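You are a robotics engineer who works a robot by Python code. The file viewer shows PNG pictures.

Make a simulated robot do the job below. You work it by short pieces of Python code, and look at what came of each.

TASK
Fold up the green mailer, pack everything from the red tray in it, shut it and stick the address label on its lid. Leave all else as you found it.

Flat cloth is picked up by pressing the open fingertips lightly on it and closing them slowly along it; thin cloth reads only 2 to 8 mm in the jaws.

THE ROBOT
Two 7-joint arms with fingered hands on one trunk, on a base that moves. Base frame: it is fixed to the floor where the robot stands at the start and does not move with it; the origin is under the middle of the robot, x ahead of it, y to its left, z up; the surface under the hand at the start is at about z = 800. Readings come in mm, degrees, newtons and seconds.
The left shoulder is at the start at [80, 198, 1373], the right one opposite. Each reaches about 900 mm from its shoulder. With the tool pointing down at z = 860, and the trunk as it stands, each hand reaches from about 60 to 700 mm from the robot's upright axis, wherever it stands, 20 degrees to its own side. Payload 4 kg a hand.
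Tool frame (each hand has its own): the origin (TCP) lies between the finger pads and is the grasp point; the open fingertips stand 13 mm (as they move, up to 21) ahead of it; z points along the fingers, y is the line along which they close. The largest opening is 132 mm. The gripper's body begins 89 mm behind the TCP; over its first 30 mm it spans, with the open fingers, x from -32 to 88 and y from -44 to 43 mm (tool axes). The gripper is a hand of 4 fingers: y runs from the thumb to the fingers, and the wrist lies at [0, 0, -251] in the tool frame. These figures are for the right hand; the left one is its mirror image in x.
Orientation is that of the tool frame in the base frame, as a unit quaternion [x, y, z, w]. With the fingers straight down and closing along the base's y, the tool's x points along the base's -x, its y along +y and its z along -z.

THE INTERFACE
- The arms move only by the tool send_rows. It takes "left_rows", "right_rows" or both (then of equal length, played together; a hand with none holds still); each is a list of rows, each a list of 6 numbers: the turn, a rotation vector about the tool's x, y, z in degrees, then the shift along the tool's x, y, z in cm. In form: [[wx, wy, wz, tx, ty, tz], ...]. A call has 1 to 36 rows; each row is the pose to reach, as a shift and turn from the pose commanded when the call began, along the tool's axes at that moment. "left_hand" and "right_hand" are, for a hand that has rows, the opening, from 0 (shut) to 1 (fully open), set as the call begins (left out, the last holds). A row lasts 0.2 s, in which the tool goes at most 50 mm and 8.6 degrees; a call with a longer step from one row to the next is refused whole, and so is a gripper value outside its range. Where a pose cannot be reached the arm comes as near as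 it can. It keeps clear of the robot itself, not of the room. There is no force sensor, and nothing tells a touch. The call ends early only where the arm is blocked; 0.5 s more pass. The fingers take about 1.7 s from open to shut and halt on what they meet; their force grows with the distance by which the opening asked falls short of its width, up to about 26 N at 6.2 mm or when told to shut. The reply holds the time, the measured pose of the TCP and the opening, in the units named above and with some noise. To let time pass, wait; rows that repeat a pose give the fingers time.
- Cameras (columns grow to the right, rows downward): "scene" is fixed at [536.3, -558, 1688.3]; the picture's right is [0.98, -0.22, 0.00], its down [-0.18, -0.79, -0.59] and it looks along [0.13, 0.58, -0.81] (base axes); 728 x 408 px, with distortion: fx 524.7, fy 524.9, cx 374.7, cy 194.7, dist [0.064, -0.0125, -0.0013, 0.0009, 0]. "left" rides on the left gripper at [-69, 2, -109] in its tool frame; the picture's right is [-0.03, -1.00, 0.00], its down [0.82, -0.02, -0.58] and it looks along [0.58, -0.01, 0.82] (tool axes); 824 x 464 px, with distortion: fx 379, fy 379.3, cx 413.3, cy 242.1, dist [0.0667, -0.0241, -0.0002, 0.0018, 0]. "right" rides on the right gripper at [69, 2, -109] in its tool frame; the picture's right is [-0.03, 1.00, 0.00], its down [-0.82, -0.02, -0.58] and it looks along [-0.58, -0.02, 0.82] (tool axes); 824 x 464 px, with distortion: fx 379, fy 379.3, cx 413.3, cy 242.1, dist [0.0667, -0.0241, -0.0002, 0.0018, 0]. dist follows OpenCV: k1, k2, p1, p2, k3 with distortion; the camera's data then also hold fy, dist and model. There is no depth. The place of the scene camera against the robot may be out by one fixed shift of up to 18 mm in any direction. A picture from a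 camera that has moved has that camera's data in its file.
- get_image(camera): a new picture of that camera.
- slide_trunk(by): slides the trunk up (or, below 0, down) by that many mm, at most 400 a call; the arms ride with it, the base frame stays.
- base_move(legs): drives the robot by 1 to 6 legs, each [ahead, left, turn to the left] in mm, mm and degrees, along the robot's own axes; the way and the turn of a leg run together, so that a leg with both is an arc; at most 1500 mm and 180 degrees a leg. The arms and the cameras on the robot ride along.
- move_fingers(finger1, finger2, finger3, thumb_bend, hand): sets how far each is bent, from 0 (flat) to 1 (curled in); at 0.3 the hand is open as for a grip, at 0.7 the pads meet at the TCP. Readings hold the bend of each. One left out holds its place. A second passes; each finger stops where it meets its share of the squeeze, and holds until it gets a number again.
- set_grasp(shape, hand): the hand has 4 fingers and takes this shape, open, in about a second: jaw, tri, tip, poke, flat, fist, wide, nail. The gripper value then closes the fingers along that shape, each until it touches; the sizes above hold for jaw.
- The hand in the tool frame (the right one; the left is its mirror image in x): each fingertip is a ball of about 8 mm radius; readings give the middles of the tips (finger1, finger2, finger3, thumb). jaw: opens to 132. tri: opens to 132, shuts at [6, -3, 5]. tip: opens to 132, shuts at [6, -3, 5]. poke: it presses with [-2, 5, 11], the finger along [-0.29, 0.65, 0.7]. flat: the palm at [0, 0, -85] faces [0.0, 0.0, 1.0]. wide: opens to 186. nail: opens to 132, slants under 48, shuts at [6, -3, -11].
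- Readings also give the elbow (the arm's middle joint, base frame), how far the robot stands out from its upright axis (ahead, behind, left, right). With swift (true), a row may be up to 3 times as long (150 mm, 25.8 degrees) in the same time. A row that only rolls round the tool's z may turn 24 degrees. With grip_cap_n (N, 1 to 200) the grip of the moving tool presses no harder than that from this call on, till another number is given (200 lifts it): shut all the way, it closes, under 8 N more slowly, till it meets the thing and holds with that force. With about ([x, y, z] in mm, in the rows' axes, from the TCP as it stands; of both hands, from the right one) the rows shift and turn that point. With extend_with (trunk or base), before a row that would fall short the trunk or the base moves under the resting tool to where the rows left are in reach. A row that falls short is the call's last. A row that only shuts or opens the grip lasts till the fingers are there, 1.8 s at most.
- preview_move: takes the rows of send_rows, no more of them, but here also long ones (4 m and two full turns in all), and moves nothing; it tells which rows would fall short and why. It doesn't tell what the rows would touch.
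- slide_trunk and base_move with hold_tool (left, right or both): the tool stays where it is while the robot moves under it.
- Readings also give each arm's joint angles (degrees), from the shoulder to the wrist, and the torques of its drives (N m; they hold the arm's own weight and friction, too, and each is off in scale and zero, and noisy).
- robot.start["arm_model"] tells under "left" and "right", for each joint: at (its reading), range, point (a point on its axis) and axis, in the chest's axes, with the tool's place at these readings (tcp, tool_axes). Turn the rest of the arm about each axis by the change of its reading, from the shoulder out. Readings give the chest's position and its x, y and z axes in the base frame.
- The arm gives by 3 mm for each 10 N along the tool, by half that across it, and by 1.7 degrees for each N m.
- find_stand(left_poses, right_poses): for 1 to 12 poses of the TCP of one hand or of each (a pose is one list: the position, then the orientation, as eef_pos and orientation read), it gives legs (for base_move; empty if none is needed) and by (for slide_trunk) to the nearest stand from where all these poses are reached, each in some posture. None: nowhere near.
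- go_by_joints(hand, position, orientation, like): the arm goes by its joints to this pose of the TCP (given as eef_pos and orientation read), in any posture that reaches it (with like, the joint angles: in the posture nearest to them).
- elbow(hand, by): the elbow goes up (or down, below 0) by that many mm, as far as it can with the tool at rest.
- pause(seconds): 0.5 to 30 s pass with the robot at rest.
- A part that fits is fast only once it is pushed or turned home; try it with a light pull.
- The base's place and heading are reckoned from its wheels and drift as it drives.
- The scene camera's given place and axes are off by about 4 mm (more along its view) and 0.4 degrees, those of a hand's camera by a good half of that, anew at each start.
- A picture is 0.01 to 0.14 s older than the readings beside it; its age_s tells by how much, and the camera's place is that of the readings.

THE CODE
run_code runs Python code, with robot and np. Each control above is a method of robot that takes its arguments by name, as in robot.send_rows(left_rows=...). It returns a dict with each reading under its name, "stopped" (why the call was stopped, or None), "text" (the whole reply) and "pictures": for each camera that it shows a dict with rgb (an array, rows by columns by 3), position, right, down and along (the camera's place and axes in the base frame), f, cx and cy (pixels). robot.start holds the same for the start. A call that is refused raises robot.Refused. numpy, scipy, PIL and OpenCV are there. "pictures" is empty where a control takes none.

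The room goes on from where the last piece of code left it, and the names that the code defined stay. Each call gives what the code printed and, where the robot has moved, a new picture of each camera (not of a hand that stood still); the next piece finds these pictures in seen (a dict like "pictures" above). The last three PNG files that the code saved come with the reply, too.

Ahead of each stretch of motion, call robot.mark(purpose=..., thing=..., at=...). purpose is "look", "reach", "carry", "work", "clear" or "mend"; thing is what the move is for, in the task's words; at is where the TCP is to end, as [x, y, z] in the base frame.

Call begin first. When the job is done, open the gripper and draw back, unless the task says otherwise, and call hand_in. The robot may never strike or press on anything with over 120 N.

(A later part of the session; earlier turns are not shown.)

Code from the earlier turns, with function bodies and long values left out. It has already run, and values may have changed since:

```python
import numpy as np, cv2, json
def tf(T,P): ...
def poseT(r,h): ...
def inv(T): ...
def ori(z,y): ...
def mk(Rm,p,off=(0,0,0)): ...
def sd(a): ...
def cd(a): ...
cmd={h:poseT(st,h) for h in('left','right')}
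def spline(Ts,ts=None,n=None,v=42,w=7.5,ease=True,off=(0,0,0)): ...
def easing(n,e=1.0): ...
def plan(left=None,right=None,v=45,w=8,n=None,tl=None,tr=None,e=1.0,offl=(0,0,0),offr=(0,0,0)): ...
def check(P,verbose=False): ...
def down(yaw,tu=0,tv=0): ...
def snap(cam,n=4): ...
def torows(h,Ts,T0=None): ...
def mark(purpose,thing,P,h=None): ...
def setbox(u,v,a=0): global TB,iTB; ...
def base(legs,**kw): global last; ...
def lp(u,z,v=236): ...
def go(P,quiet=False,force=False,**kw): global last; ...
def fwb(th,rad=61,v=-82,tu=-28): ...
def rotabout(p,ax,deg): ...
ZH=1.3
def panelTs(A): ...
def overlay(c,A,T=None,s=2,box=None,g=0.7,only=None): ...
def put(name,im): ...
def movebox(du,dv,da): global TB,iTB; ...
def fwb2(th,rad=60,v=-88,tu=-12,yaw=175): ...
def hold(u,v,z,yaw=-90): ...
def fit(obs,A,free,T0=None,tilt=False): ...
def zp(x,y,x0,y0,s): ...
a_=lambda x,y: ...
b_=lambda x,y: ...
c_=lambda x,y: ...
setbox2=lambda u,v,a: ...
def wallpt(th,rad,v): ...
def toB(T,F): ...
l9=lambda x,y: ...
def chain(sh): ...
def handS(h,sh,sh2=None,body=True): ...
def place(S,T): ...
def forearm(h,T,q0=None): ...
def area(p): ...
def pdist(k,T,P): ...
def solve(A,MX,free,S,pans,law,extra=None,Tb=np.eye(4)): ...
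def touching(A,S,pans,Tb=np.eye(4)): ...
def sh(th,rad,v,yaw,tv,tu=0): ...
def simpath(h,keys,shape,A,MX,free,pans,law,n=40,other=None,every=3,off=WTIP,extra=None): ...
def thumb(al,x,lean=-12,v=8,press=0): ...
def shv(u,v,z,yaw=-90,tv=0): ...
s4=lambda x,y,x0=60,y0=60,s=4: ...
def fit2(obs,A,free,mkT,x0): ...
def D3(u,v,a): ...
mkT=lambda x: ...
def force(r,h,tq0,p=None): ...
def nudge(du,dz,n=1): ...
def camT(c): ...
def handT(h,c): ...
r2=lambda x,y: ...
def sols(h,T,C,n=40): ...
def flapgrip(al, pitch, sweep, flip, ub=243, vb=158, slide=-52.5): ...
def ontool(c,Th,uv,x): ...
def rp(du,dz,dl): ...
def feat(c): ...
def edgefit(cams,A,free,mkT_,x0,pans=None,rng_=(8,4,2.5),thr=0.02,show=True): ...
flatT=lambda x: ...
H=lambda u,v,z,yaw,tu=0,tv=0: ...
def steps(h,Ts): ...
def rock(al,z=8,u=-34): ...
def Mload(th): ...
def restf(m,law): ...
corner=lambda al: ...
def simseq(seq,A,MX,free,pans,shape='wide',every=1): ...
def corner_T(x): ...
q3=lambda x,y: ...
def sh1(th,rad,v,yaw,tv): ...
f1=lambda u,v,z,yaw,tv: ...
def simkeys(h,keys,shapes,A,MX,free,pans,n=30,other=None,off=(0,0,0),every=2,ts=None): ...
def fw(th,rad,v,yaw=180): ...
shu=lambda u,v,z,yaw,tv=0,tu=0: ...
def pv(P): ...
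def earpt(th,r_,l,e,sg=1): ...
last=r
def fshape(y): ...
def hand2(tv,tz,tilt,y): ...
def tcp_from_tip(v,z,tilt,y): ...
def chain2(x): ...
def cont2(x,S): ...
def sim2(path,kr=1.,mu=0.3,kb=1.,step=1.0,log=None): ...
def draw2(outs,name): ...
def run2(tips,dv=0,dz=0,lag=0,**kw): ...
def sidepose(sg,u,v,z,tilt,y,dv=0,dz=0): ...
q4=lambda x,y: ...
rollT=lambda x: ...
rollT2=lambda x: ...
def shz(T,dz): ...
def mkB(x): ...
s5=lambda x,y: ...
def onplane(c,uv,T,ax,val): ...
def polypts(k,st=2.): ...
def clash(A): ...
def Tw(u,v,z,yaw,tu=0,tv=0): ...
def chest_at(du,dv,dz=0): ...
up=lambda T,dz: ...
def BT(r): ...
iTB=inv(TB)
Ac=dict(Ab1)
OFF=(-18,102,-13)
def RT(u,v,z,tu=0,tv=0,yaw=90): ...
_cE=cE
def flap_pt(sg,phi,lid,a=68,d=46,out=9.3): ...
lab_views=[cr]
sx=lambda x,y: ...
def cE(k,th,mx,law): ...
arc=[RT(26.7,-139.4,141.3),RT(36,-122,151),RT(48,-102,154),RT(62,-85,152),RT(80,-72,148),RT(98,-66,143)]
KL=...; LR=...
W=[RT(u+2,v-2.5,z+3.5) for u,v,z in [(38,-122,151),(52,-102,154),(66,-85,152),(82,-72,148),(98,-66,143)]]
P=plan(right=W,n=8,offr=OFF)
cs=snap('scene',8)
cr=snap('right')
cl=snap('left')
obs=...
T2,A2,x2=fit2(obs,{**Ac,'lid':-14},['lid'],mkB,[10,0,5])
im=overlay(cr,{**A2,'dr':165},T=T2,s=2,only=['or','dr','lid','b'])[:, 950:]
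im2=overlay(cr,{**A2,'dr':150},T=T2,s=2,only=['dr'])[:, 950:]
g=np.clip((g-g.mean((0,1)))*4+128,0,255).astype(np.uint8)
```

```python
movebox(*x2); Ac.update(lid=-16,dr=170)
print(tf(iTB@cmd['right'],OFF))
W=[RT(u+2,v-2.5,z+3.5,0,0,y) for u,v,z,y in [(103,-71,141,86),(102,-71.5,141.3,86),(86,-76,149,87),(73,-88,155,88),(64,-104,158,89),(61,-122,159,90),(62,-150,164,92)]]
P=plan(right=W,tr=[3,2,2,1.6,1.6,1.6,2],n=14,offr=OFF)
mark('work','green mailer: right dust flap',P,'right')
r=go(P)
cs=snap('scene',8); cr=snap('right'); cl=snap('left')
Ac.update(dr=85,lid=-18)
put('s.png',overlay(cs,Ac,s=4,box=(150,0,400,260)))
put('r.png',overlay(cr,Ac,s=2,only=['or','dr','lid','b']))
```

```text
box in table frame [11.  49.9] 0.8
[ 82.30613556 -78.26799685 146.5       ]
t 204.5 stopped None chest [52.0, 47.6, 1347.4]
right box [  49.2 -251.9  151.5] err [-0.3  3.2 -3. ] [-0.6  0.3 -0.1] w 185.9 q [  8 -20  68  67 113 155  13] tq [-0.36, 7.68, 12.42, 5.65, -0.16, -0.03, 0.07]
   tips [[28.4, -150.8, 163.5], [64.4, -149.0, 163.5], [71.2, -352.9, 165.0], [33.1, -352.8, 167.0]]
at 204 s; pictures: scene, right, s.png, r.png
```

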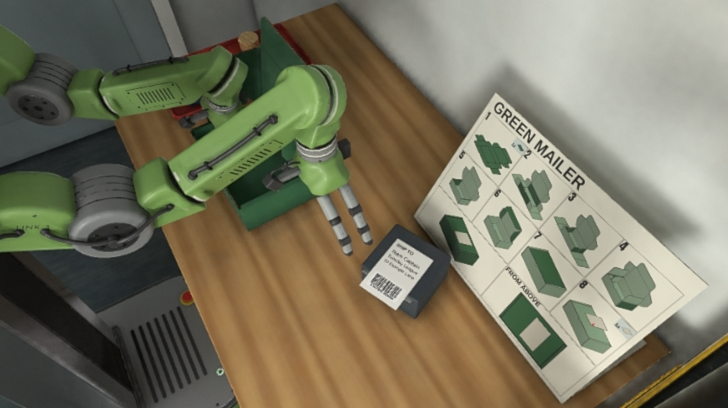

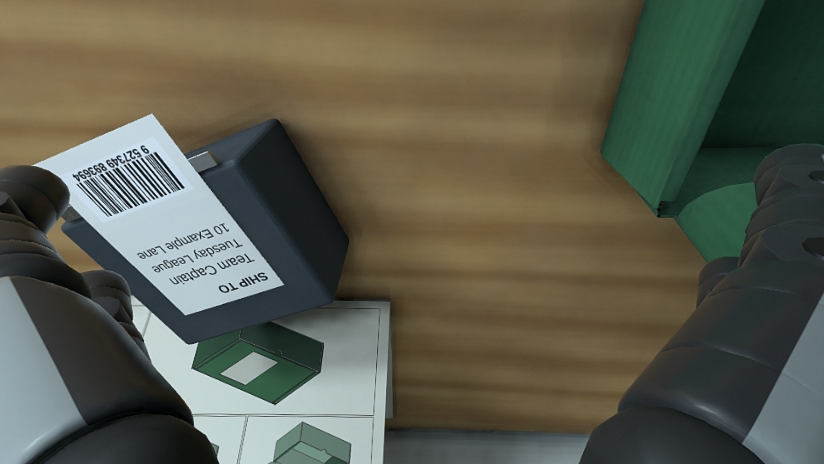

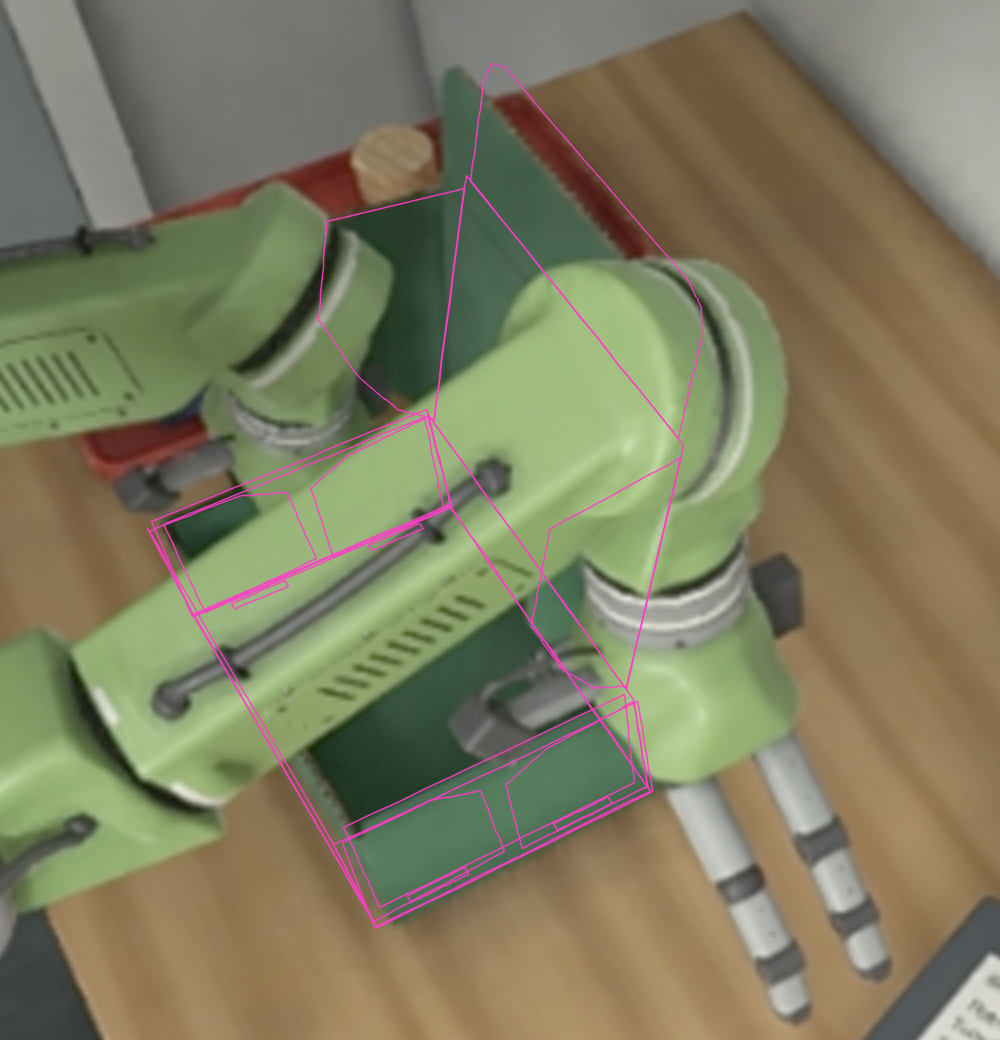

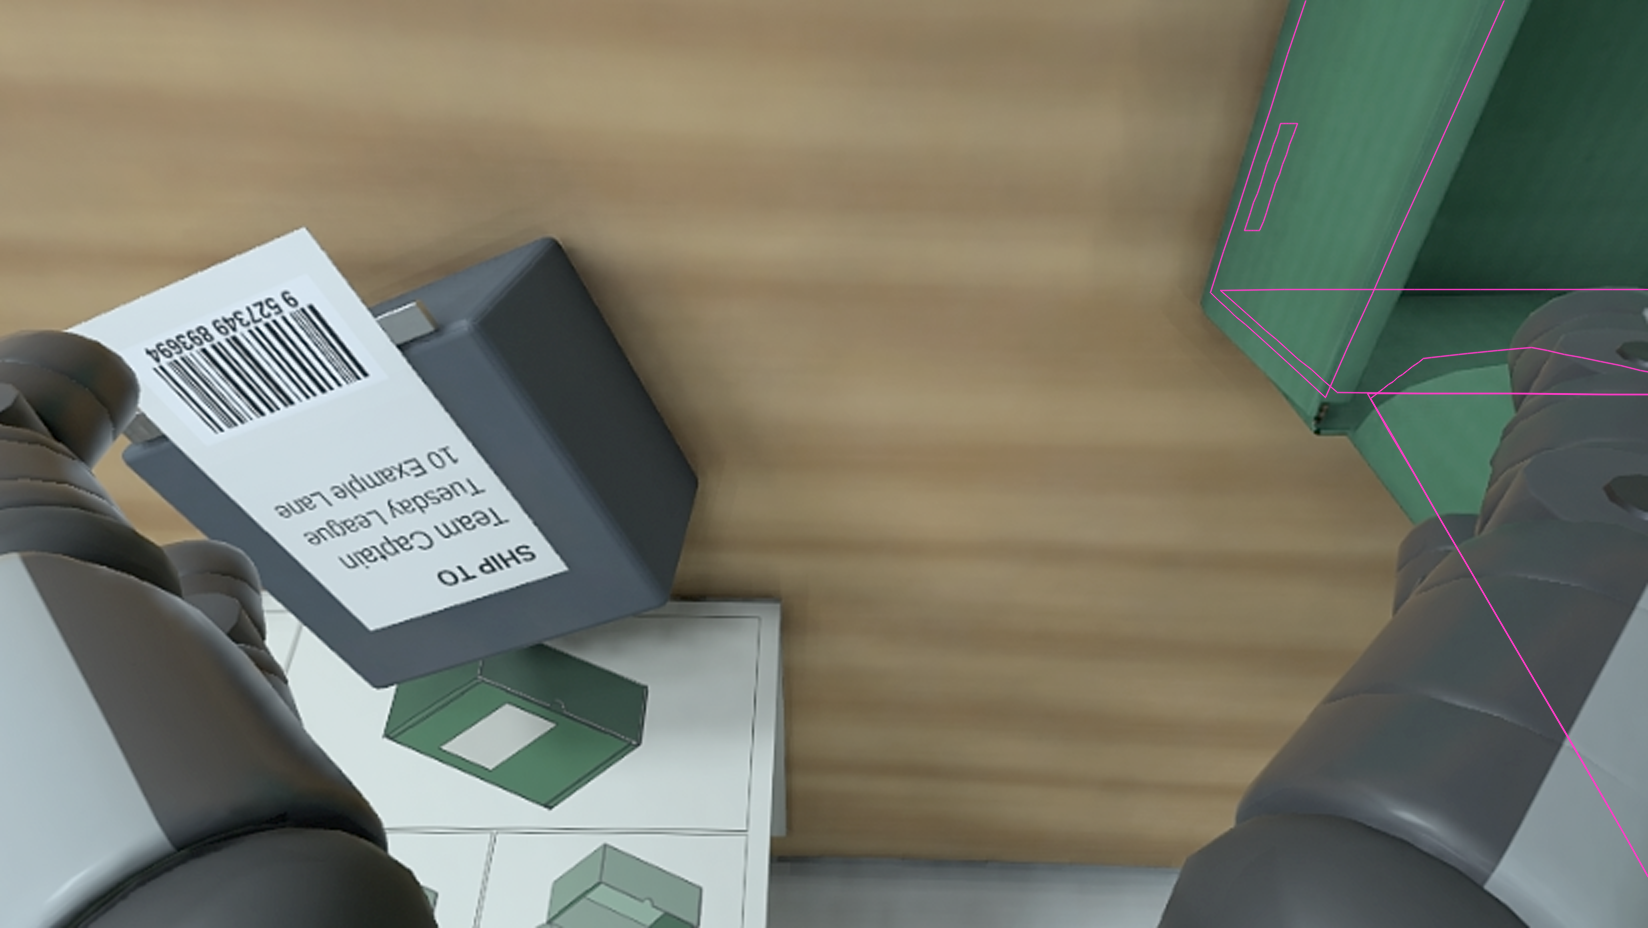

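```python
lab_views.append(cr)
obs=[(cr,'base',(78,-121.7,0),r2(1203,302)),(cr,'or',(78,-196,0),r2(1312,428)),(cr,'lid',(153,-110,0),r2(1350,434)),
     (cs,'base',(-78,-121.7,0),sx(392,924)),(cs,'or',(-78,-196,0),sx(352,845)),(cs,'tuck',(367,100),sx(450,70)),(cl,'base',(56.5,114),(368,294)),(cl,'base',(-25,114),(361,140))]
T2,A2,x2=fit2(obs,{**Ac,'lid':-11},['lid','b'],mkB,[5,0,1])
ims=[overlay(cr,{**A2,'dr':p},T=T2,s=4,box=(620,130,800,290),only=['dr','b']) for p in(75,85,95)]
put('r.png',np.hstack(ims))
put('s.png',overlay(cs,{**A2,'dr':85},T=T2,s=4,box=(150,0,400,260)))
put('l.png',overlay(cl,A2,T=T2,s=1,only=['ol','il','dl','lid','b']))
```

```text
pose [ 3.1 -0.9  1.5] {'lid': -6.9, 'b': 85.9} res [-0.1  2.5  1.1 -3.6  1.1  0.4 -0.4  1.5  1.5 -0.6 -0.3 -2.  -1.1  2.7
 -1.1 -1. ]
at 204 s; pictures: s.png, l.png
```

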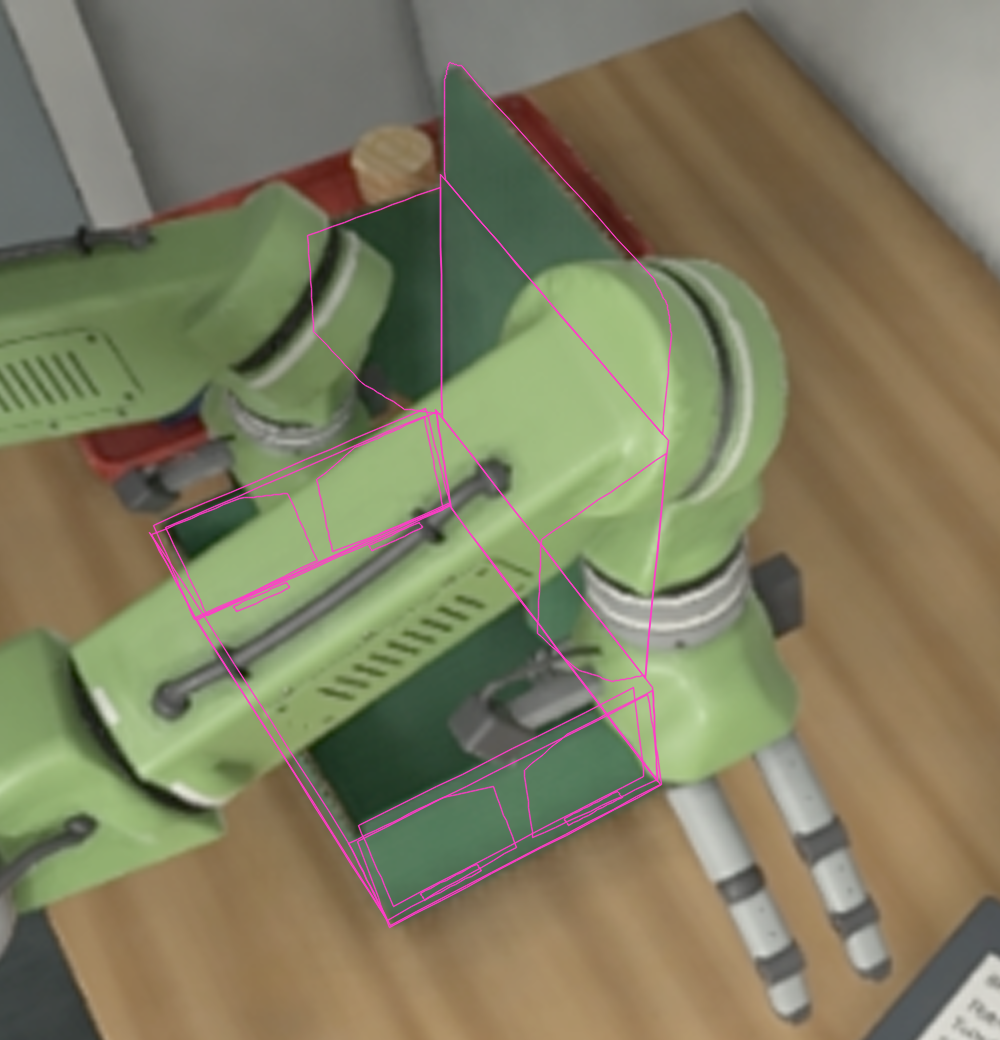

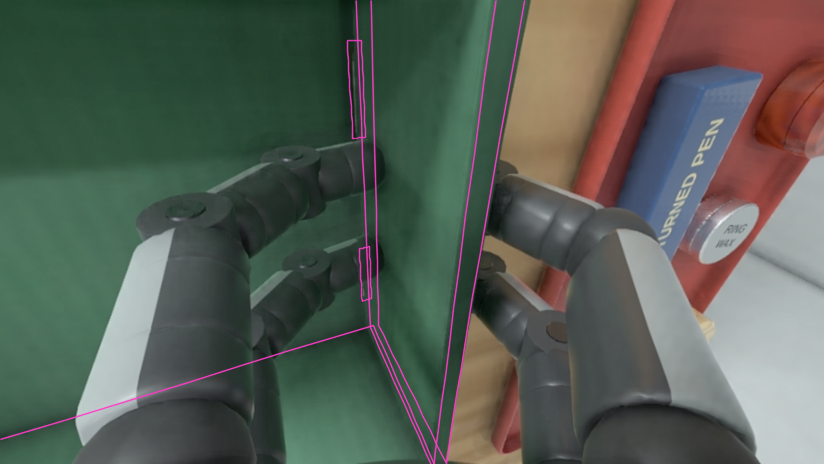

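```python
put('rr.png',np.hstack([im[:,:600] for im in [overlay(cr,{**A2,'dr':p},T=T2,s=4,box=(630,130,780,290),only=['dr']) for p in(75,85,95)]]))
movebox(*x2); Ac.update(lid=A2['lid'],b=A2['b'],dr=85)
PT=panelTs(Ac); print([tf(PT[k],[u,-60,ZH]).round(1) for k,u in(('lid',152),('lid',302),('tuck',372))])
print(iTB@cmd['left']); print(last['text'])
```

```text
box in table frame [14. 49.] 2.3
[array([ 82.4, -60. ,  76.1]), array([111. , -60. , 223.3]), array([124.4, -60. , 292.1])]
[[ 9.99801940e-01  1.71016026e-02 -1.01792361e-02 -6.74608290e+00]
 [ 1.97829986e-02 -9.09803146e-01  4.14568292e-01  1.20947354e+02]
 [-2.17131882e-03 -4.14687558e-01 -9.09961271e-01  3.30000000e+01]
 [ 0.00000000e+00  0.00000000e+00  0.00000000e+00  1.00000000e+00]]
clock: 204.5
left_eef_pos: [389.9, 288.9, 837.1]
left_orientation: [0.959, 0.189, -0.043, -0.205]
left_width: 19.4
left_shape: wide
left_bend: [0.66, 0.65, 0.73, 0.68]
left_fingertips: [[-18.5, 17.3, 1.4], [18.7, 18.0, 2.6], [17.6, -3.9, 1.0], [-19.0, -5.4, -0.1]]
left_joint angles: [-29.3, -8.4, 28.8, 81.9, 94.3, 152.1, 51.8]
left_joint torques: [-0.91, 5.97, 7.46, 4.03, -0.02, -0.27, 0.21]
left_elbow: [127.4, 249.1, 1036.9]
right_eef_pos: [568.6, -42.7, 951.5]
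right_orientation: [-0.189, 0.982, -0.006, -0.002]
right_width: 185.9
right_shape: wide
right_bend: [0.02, 0.02, 0.02, 0.0]
right_fingertips: [[17.6, 101.6, -13.0], [-18.5, 102.2, -13.2], [-18.5, -101.8, -12.5], [19.6, -100.5, -14.3]]
right_joint angles: [8.1, -20.2, 68.5, 67.0, 113.2, 154.9, 12.9]
right_joint torques: [-0.36, 7.68, 12.42, 5.65, -0.16, -0.03, 0.07]
right_elbow: [281.8, -94.3, 1105.5]
right joints allow a turn about the tool's z of: [160.0, -200.0]
trunk travel left (down, up): [-757.0, 83.0]
robot x, y, heading: [49.6, 47.1, 19.2]
stands out: [516.0, 275.0, 289.0, 368.0]
chest position: [52.0, 47.6, 1347.4]
chest axes: [[0.945, 0.3271, -0.0011], [-0.3271, 0.945, 0.0006], [0.0013, -0.0002, 1.0]]
at 204 s; pictures: rr.png
```

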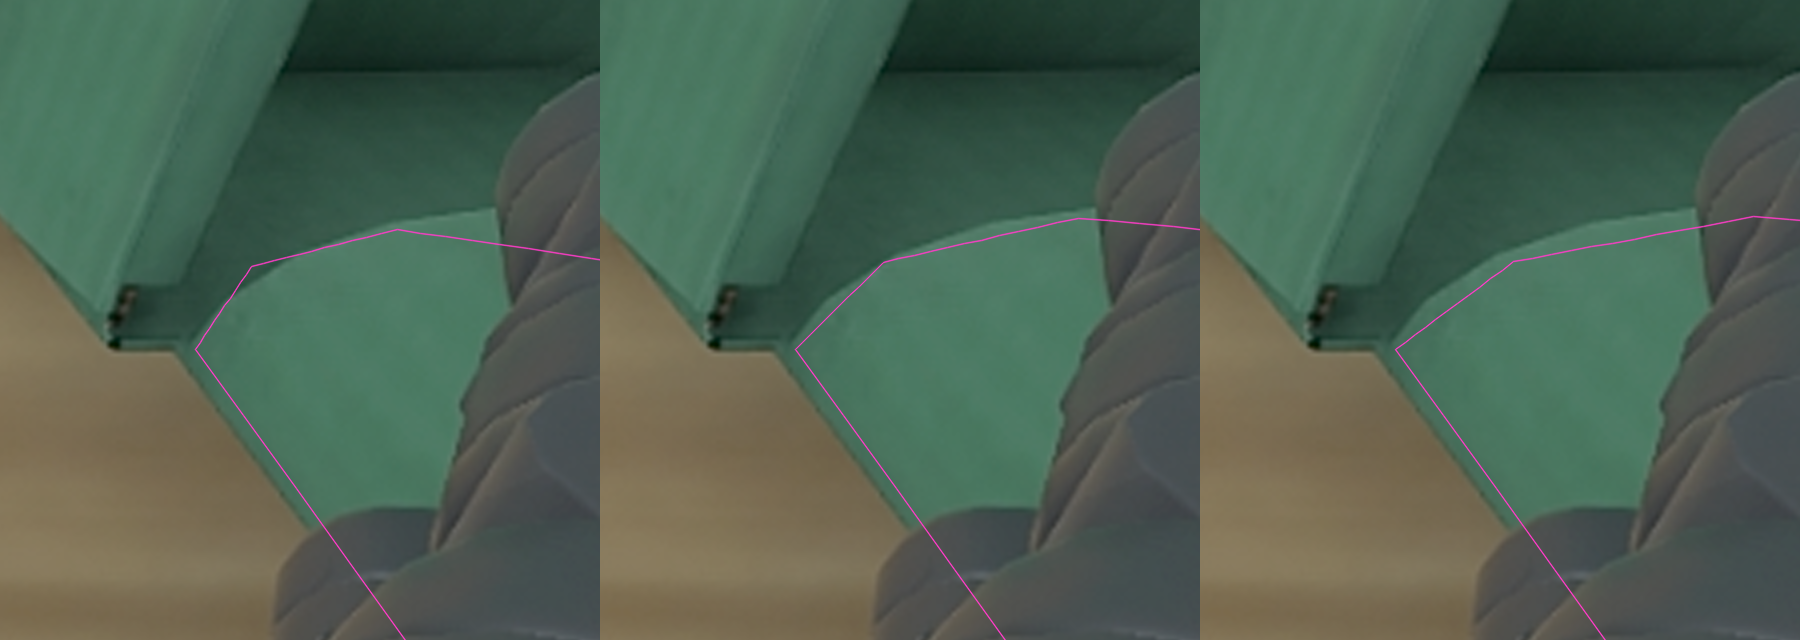

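```python
Hh=np.array([82.4,76.1])
def e2(x): return np.array([-cd(x),sd(x)])
def pin(lean,tau,s=33): 
    th=90+lean; return Hh+150*e2(th)+s*e2(th-tau)
VT=-66
def TK(lean,tau,hl,s=33,du=2,dz=2.5,dv=-2.5):
    p=pin(lean,tau,s); return mk(down(180,hl,0),[p[0]+du,VT+dv,p[1]+dz],(0,0,3))
G=TK(11,0,-20); print(G[:3,3])
WR=[H(72,-238,205,125,-5),H(106,-188,254,168,-16),mk(G[:3,:3],G[:3,3]+[-1,-62,1]),G]
L0=iTB@cmd['left']; pv_=tf(L0,[0,6,2])
WL=[rotabout(pv_,[1,0,0],-13)@L0]
print(tf(WL[0],[0,0,-251]))
Pa=plan(left=WL,right=WR,n=14)
print(len(Pa['right']),pv(Pa))
PT=panelTs(Ac)
for i,a in enumerate(Pa['right']):
    T=iTB@a; hs=max(38,102-9*max(0,i-1)); S=place(handS('right',fshape(hs)),T)
    print(T[:3,3].round(),hs,{k:int((pdist(k,PT[k],S[:,:3])-S[:,3]).min()) for k in('dr','lid','tuck')})
keys=[(11,0,-20),(12,15,-38),(14,35,-52),(17,60,-60),(20,85,-64),(22,112,-66)]
q=None; Sl=np.vstack([place(handS('left','j0'),WL[0]),forearm('left',WL[0])[0]])
for k in keys:
    T=TK(*k); fa,q,e=forearm('right',T,q if q is not None else [8,-20,68,67,113,150,-70]); S=np.vstack([place(handS('right','j0'),T),fa])
    PT=panelTs({**Ac,'lid':Ac['lid']-(k[0]-11),'tuck':k[1]})
    print(k,T[:3,3].round(),q.round(),round(e,1),'gapL',(np.linalg.norm(S[:,None,:3]-Sl[None,:,:3],axis=-1)-S[:,None,3]-Sl[None,:,3]).min().round(),{n:int((pdist(n,PT[n],S[:,:3])-S[:,3]).min()) for n in('dr','lid')})
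```

```text
[118.29198572 -68.5        261.05685243]
[ -4.19109465  71.78700234 277.8021789 ]
17 every row is in reach
[  42. -255.  159.] 102 {'dr': 28, 'lid': 52, 'tuck': 77}
[  49. -253.  169.] 102 {'dr': 24, 'lid': 56, 'tuck': 75}
[  55. -250.  179.] 93 {'dr': 31, 'lid': 63, 'tuck': 78}
[  61. -246.  188.] 84 {'dr': 37, 'lid': 68, 'tuck': 80}
[  67. -242.  197.] 75 {'dr': 42, 'lid': 72, 'tuck': 81}
[  72. -238.  205.] 66 {'dr': 46, 'lid': 75, 'tuck': 82}
[  77. -233.  214.] 57 {'dr': 50, 'lid': 77, 'tuck': 82}
[  82. -228.  222.] 48 {'dr': 56, 'lid': 78, 'tuck': 83}
[  87. -223.  230.] 39 {'dr': 60, 'lid': 77, 'tuck': 82}
[  92. -216.  237.] 38 {'dr': 60, 'lid': 74, 'tuck': 78}
[  97. -208.  244.] 38 {'dr': 57, 'lid': 69, 'tuck': 73}
[ 102. -198.  250.] 38 {'dr': 52, 'lid': 62, 'tuck': 66}
[ 107. -184.  255.] 38 {'dr': 45, 'lid': 53, 'tuck': 56}
[ 113. -155.  260.] 38 {'dr': 29, 'lid': 35, 'tuck': 36}
[ 118. -121.  262.] 38 {'dr': 22, 'lid': 24, 'tuck': 20}
[119. -85. 262.] 38 {'dr': 22, 'lid': 23, 'tuck': 20}
[118. -68. 261.] 38 {'dr': 29, 'lid': 23, 'tuck': 20}
(11, 0, -20) [118. -68. 261.] [-19.  -7.  64.  76. 113. 149. -48.] 0.0 gapL 71.0 {'dr': 34, 'lid': 21}
(12, 15, -38) [112. -68. 261.] [-23. -15.  47. 104. 124. 124. -29.] 0.0 gapL 62.0 {'dr': 33, 'lid': 20}
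(14, 35, -52) [106. -68. 257.] [-27. -20.  35. 117. 130.  99. -12.] 0.0 gapL 52.0 {'dr': 31, 'lid': 19}
(17, 60, -60) [103. -68. 248.] [-29. -24.  27. 121. 132.  82.  -1.] 0.0 gapL 51.0 {'dr': 23, 'lid': 20}
(20, 85, -64) [103. -68. 235.] [-30. -25.  23. 121. 132.  72.   7.] 0.0 gapL 49.0 {'dr': 17, 'lid': 21}
(22, 112, -66) [105. -68. 219.] [-30. -25.  20. 120. 131.  66.  13.] 0.0 gapL 47.0 {'dr': 16, 'lid': 18}
at 204 s; pictures: scene
```

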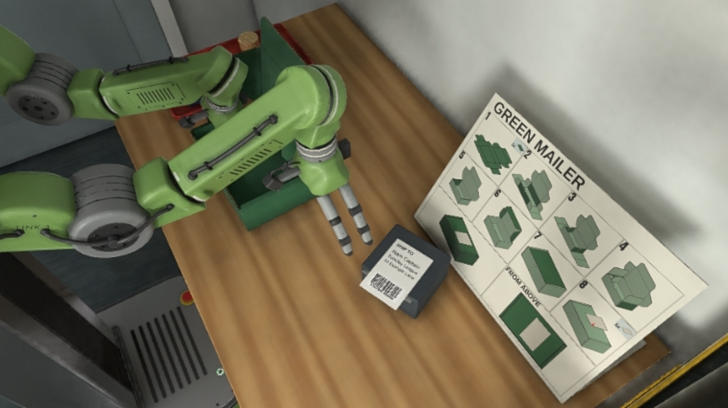

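```python
mark('reach','green mailer: tuck flap',Pa,'right')
r=go(Pa,right_hand=55/186)
cs=snap('scene',8); cr=snap('right'); cl=snap('left')
put('s.png',overlay(cs,Ac,s=4,box=(150,0,400,260)))
put('r.png',overlay(cr,Ac,s=2,only=['or','dr','dl','lid','b','tuck']))
```

```text
t 208.5 stopped None chest [53.1, 48.5, 1347.7]
left box [ -6.2 125.3  34.9] err [0.5 3.5 3.1] [ 0.4  0.  -0.4] w 19.5 q [-22 -11  25  92 110 145  53] tq [-0.58, 5.45, 7.71, 4.79, -0.05, -0.28, 0.32]
   tips [[-23.7, 108.9, 29.9], [12.2, 108.8, 30.8], [12.0, 129.1, 35.3], [-24.8, 129.0, 36.5]]
right box [117.5 -65.6 256.1] err [-0.8  2.9 -5. ] [-0.6  0.2 -0.2] w 53.6 q [-20 -16  80  62 122 136 -37] tq [0.49, 8.96, 13.27, 5.61, -0.11, -0.26, -0.02]
   tips [[86.2, -83.0, 240.2], [86.7, -47.9, 239.0], [151.9, -46.9, 262.9], [152.7, -84.5, 263.1]]
at 208 s; pictures: scene, right, left, s.png, r.png
```

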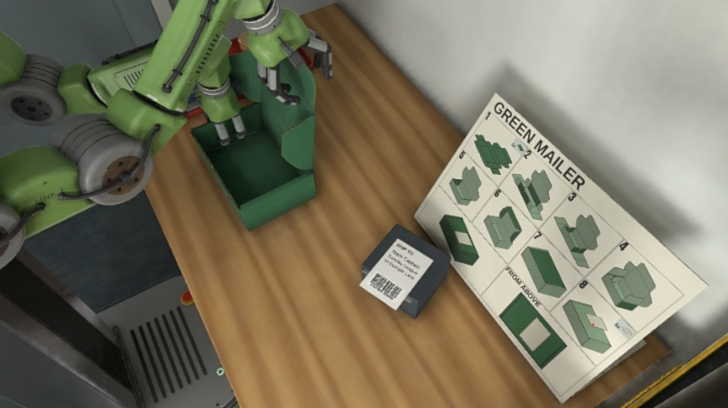

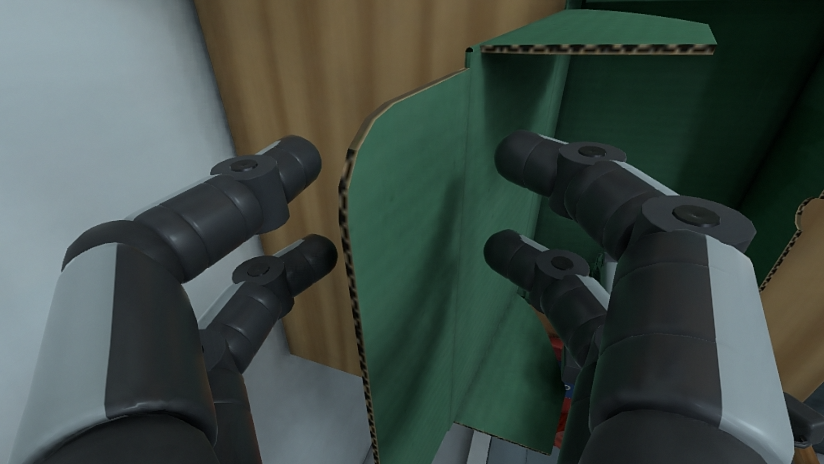

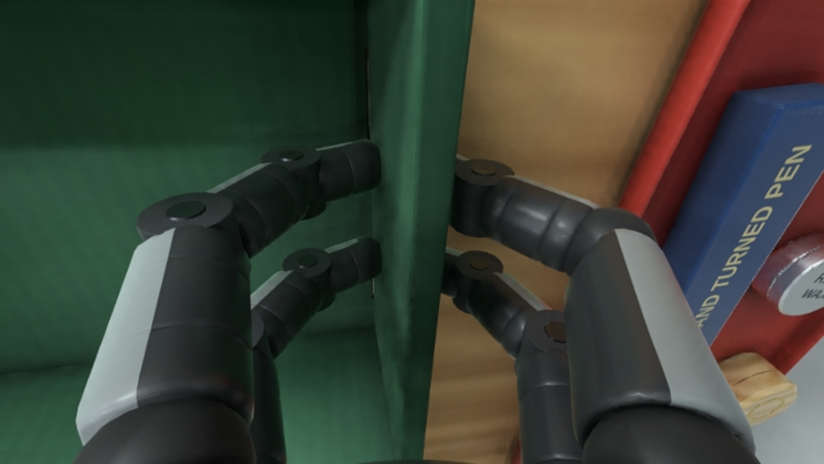

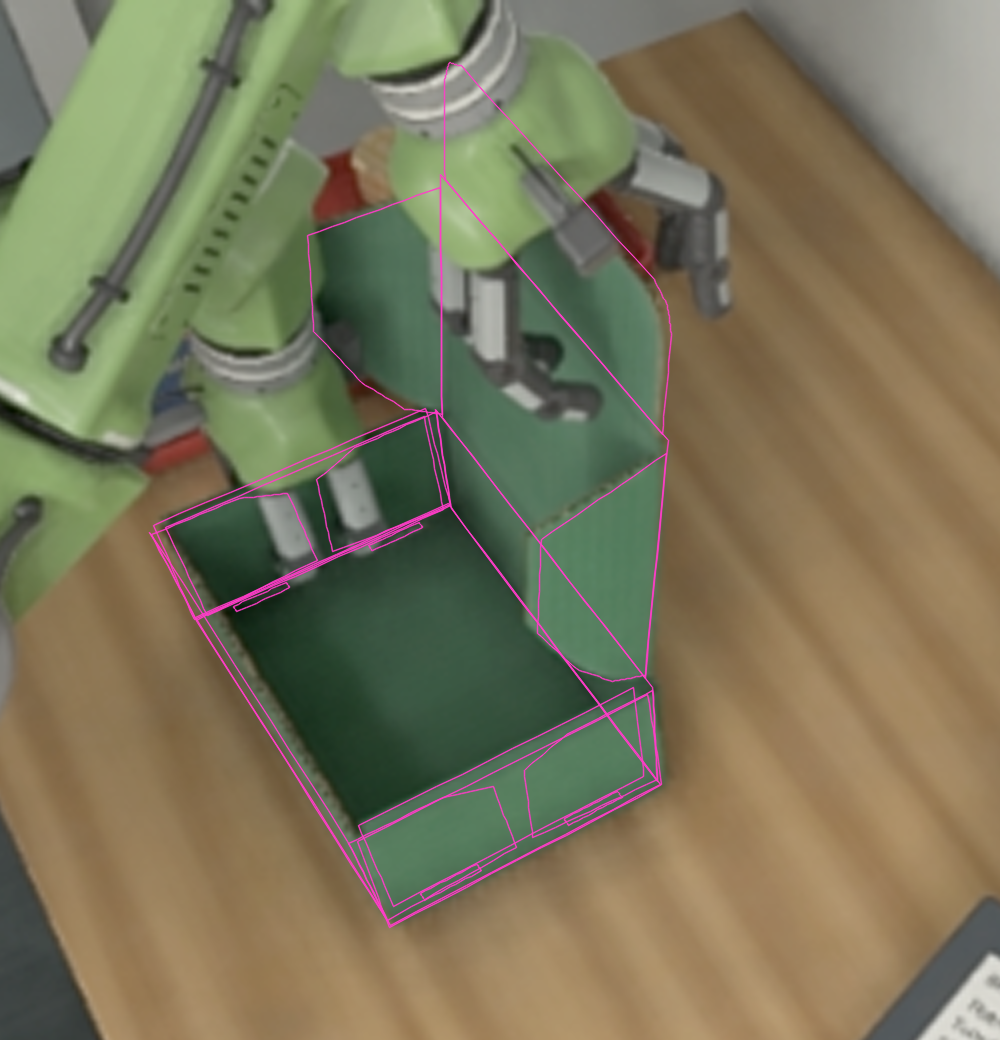

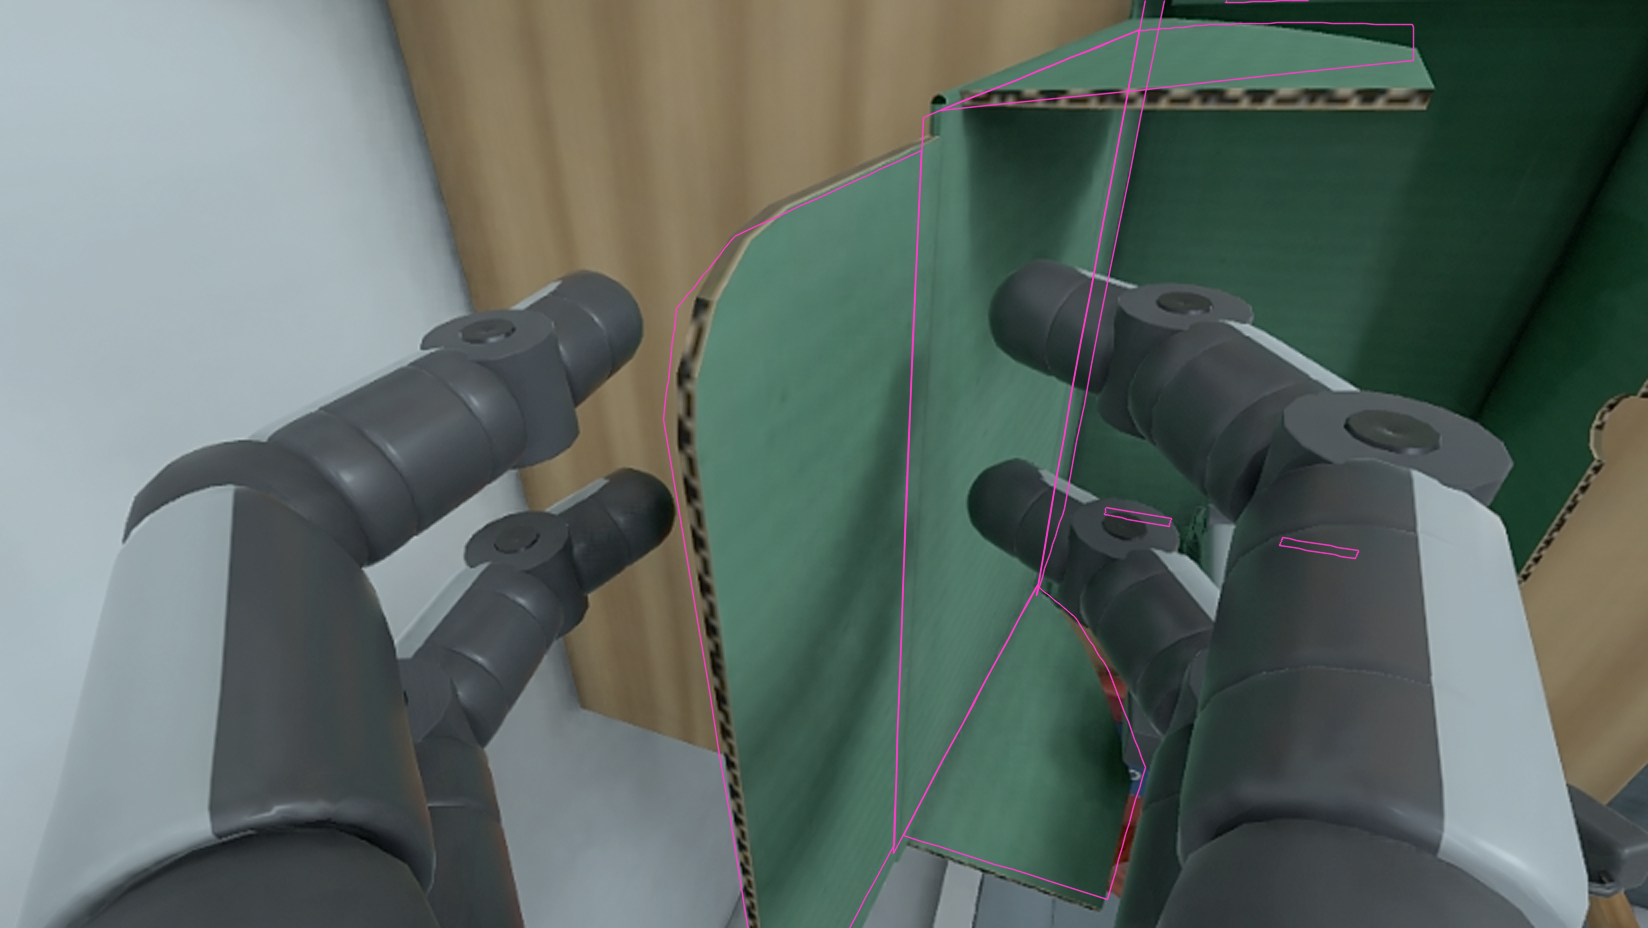

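```python
Ac.update(dr=91.5)
TK2=lambda l,t,h: TK(l,t,h,s=31,du=0.5,dz=4.5)
W=[TK2(11,0,-21),TK2(12,15,-38),TK2(14,35,-52)]
P=plan(right=W,tr=[3,3.5,3],n=10,offr=(0,0,3))
mark('work','green mailer: tuck flap',P,'right')
r=go(P,right_hand=0.0)
cs=snap('scene',8); cr=snap('right')
An={**Ac,'lid':Ac['lid']-3,'tuck':35}
put('s.png',overlay(cs,An,s=4,box=(150,0,400,260)))
put('r.png',overlay(cr,An,s=2,only=['or','dr','dl','lid','b','tuck']))
```

```text
t 212.4 stopped None chest [52.1, 48.1, 1347.8]
right box [103.  -62.6 250.9] err [-2.7  5.9 -6. ] [-0.6  1.1  0.2] w 0.7 q [-28 -37  59 101 132  91  -6] tq [1.36, 5.52, 12.5, 7.46, -1.6, -1.9, 0.04]
   tips [[100.2, -80.3, 241.1], [99.5, -45.8, 241.0], [107.4, -44.5, 252.2], [109.0, -81.9, 252.1]]
at 212 s; pictures: scene, right, s.png, r.png
```

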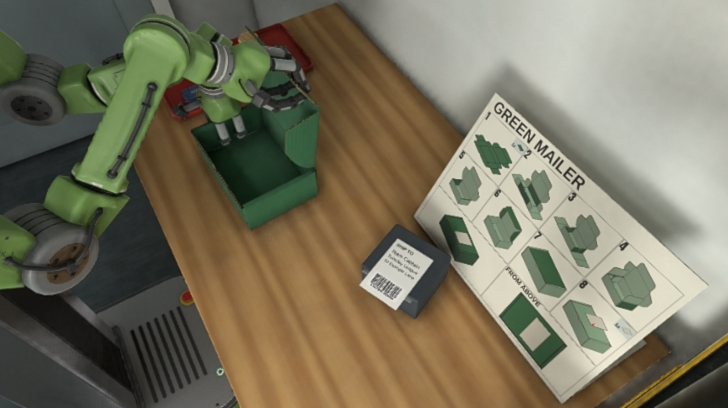

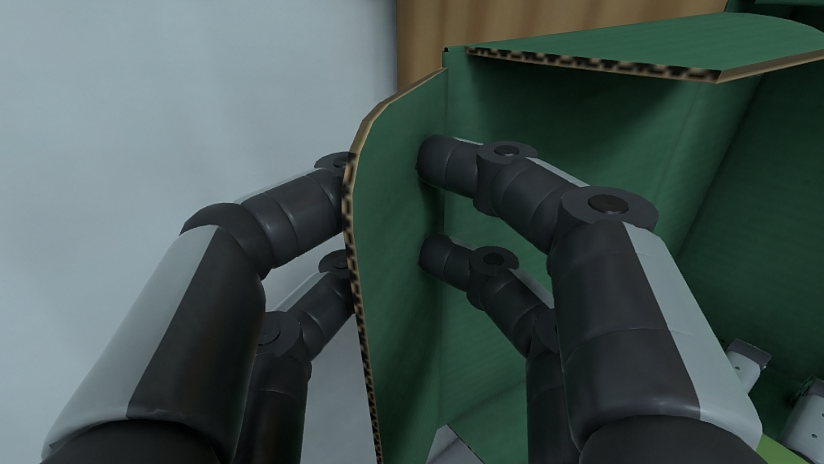

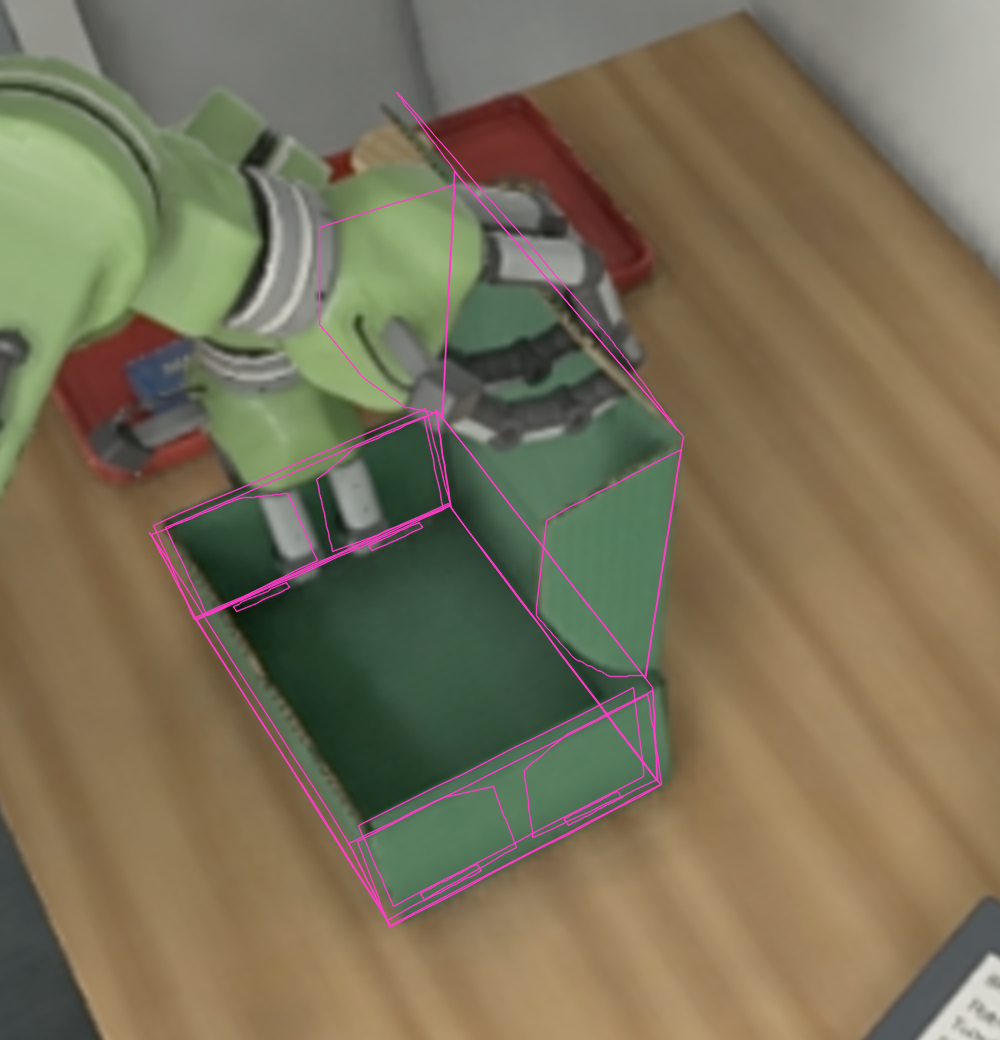

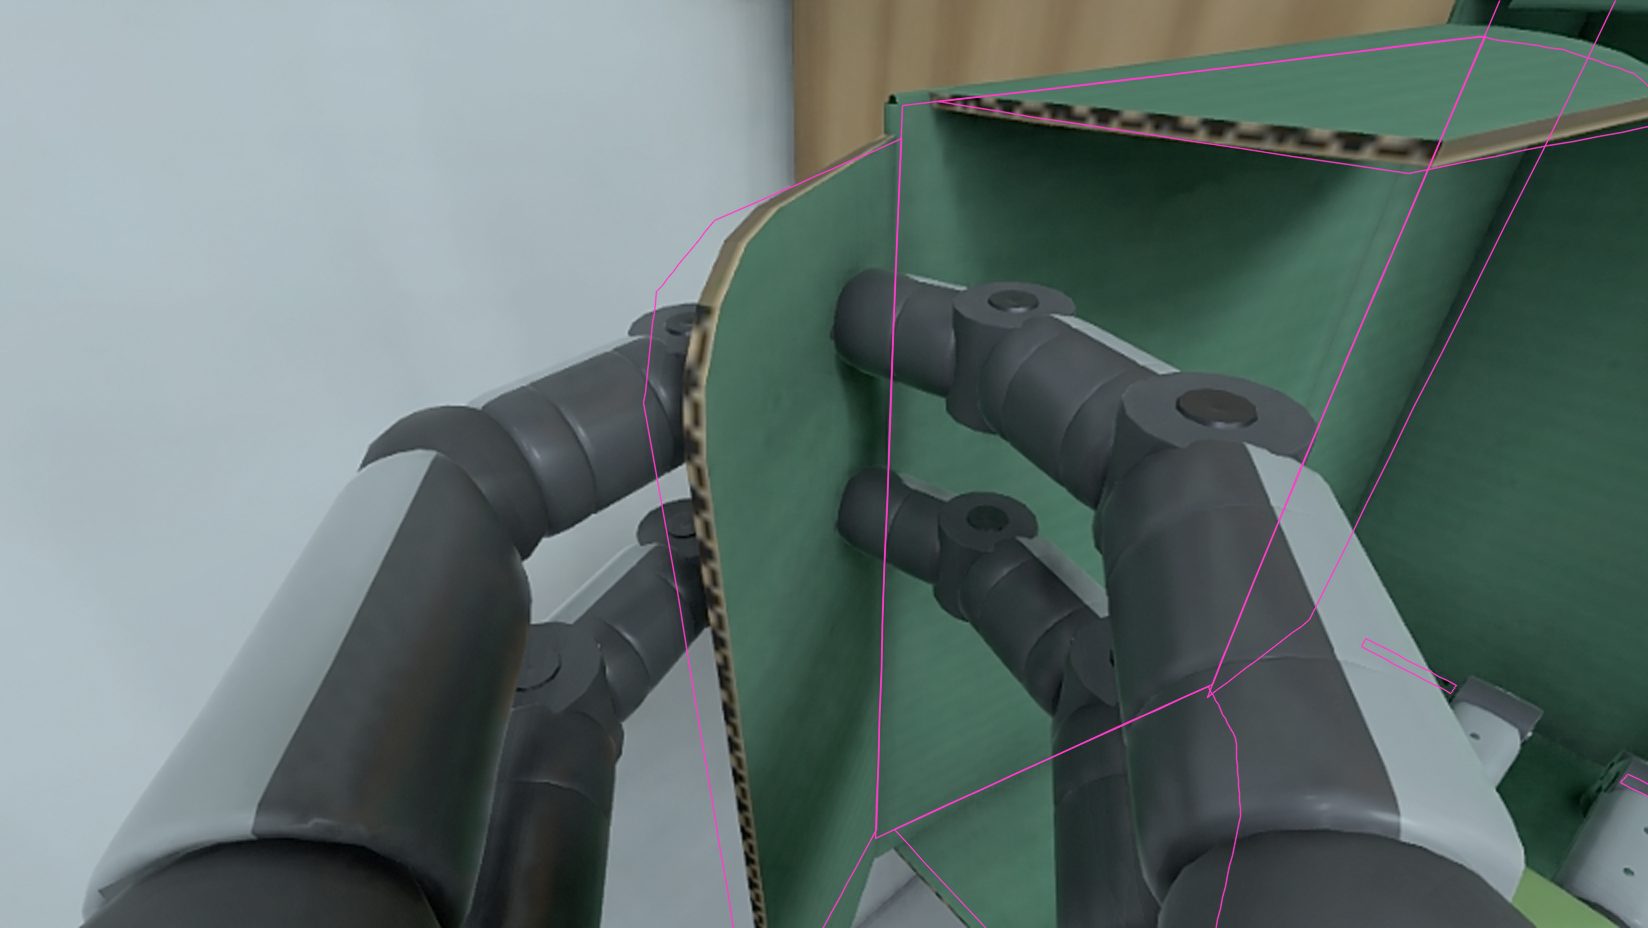

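```python
Hh=np.array([85.,76.1])
TK3=lambda l,t,h: TK(l,t,h,s=30,du=2.5,dz=5.5,dv=-2.5)
print((iTB@cmd['right'])[:3,3],TK3(14,42,-52)[:3,3])
W=[TK3(17,65,-58),TK3(21,90,-62),TK3(24,113,-64)]
P=plan(right=W,n=7,offr=(0,0,3))
mark('work','green mailer: tuck flap',P,'right')
r=go(P)
cs=snap('scene',8); cr=snap('right')
An={**Ac,'lid':Ac['lid']-13,'tuck':113}
put('s.png',overlay(cs,An,s=4,box=(150,0,400,260)))
put('r.png',overlay(cr,An,s=2,only=['or','dr','dl','lid','b','tuck']))
```

```text
[105.71484564 -68.5        256.93233659] [107.3401052  -68.5        255.47977115]
t 214.3 stopped None chest [51.6, 48.2, 1347.8]
right box [117.9 -63.  225. ] err [2.1 5.5 4.5] [-0.6 -0.8 -0.1] w 1.1 q [-30 -37  45 104 132  63  15] tq [1.83, -3.64, 2.36, 0.9, 0.23, 2.02, 0.06]
   tips [[118.0, -80.9, 215.1], [117.3, -45.2, 214.8], [120.6, -45.2, 227.3], [121.8, -81.3, 227.3]]
at 214 s; pictures: scene, right, s.png, r.png
```

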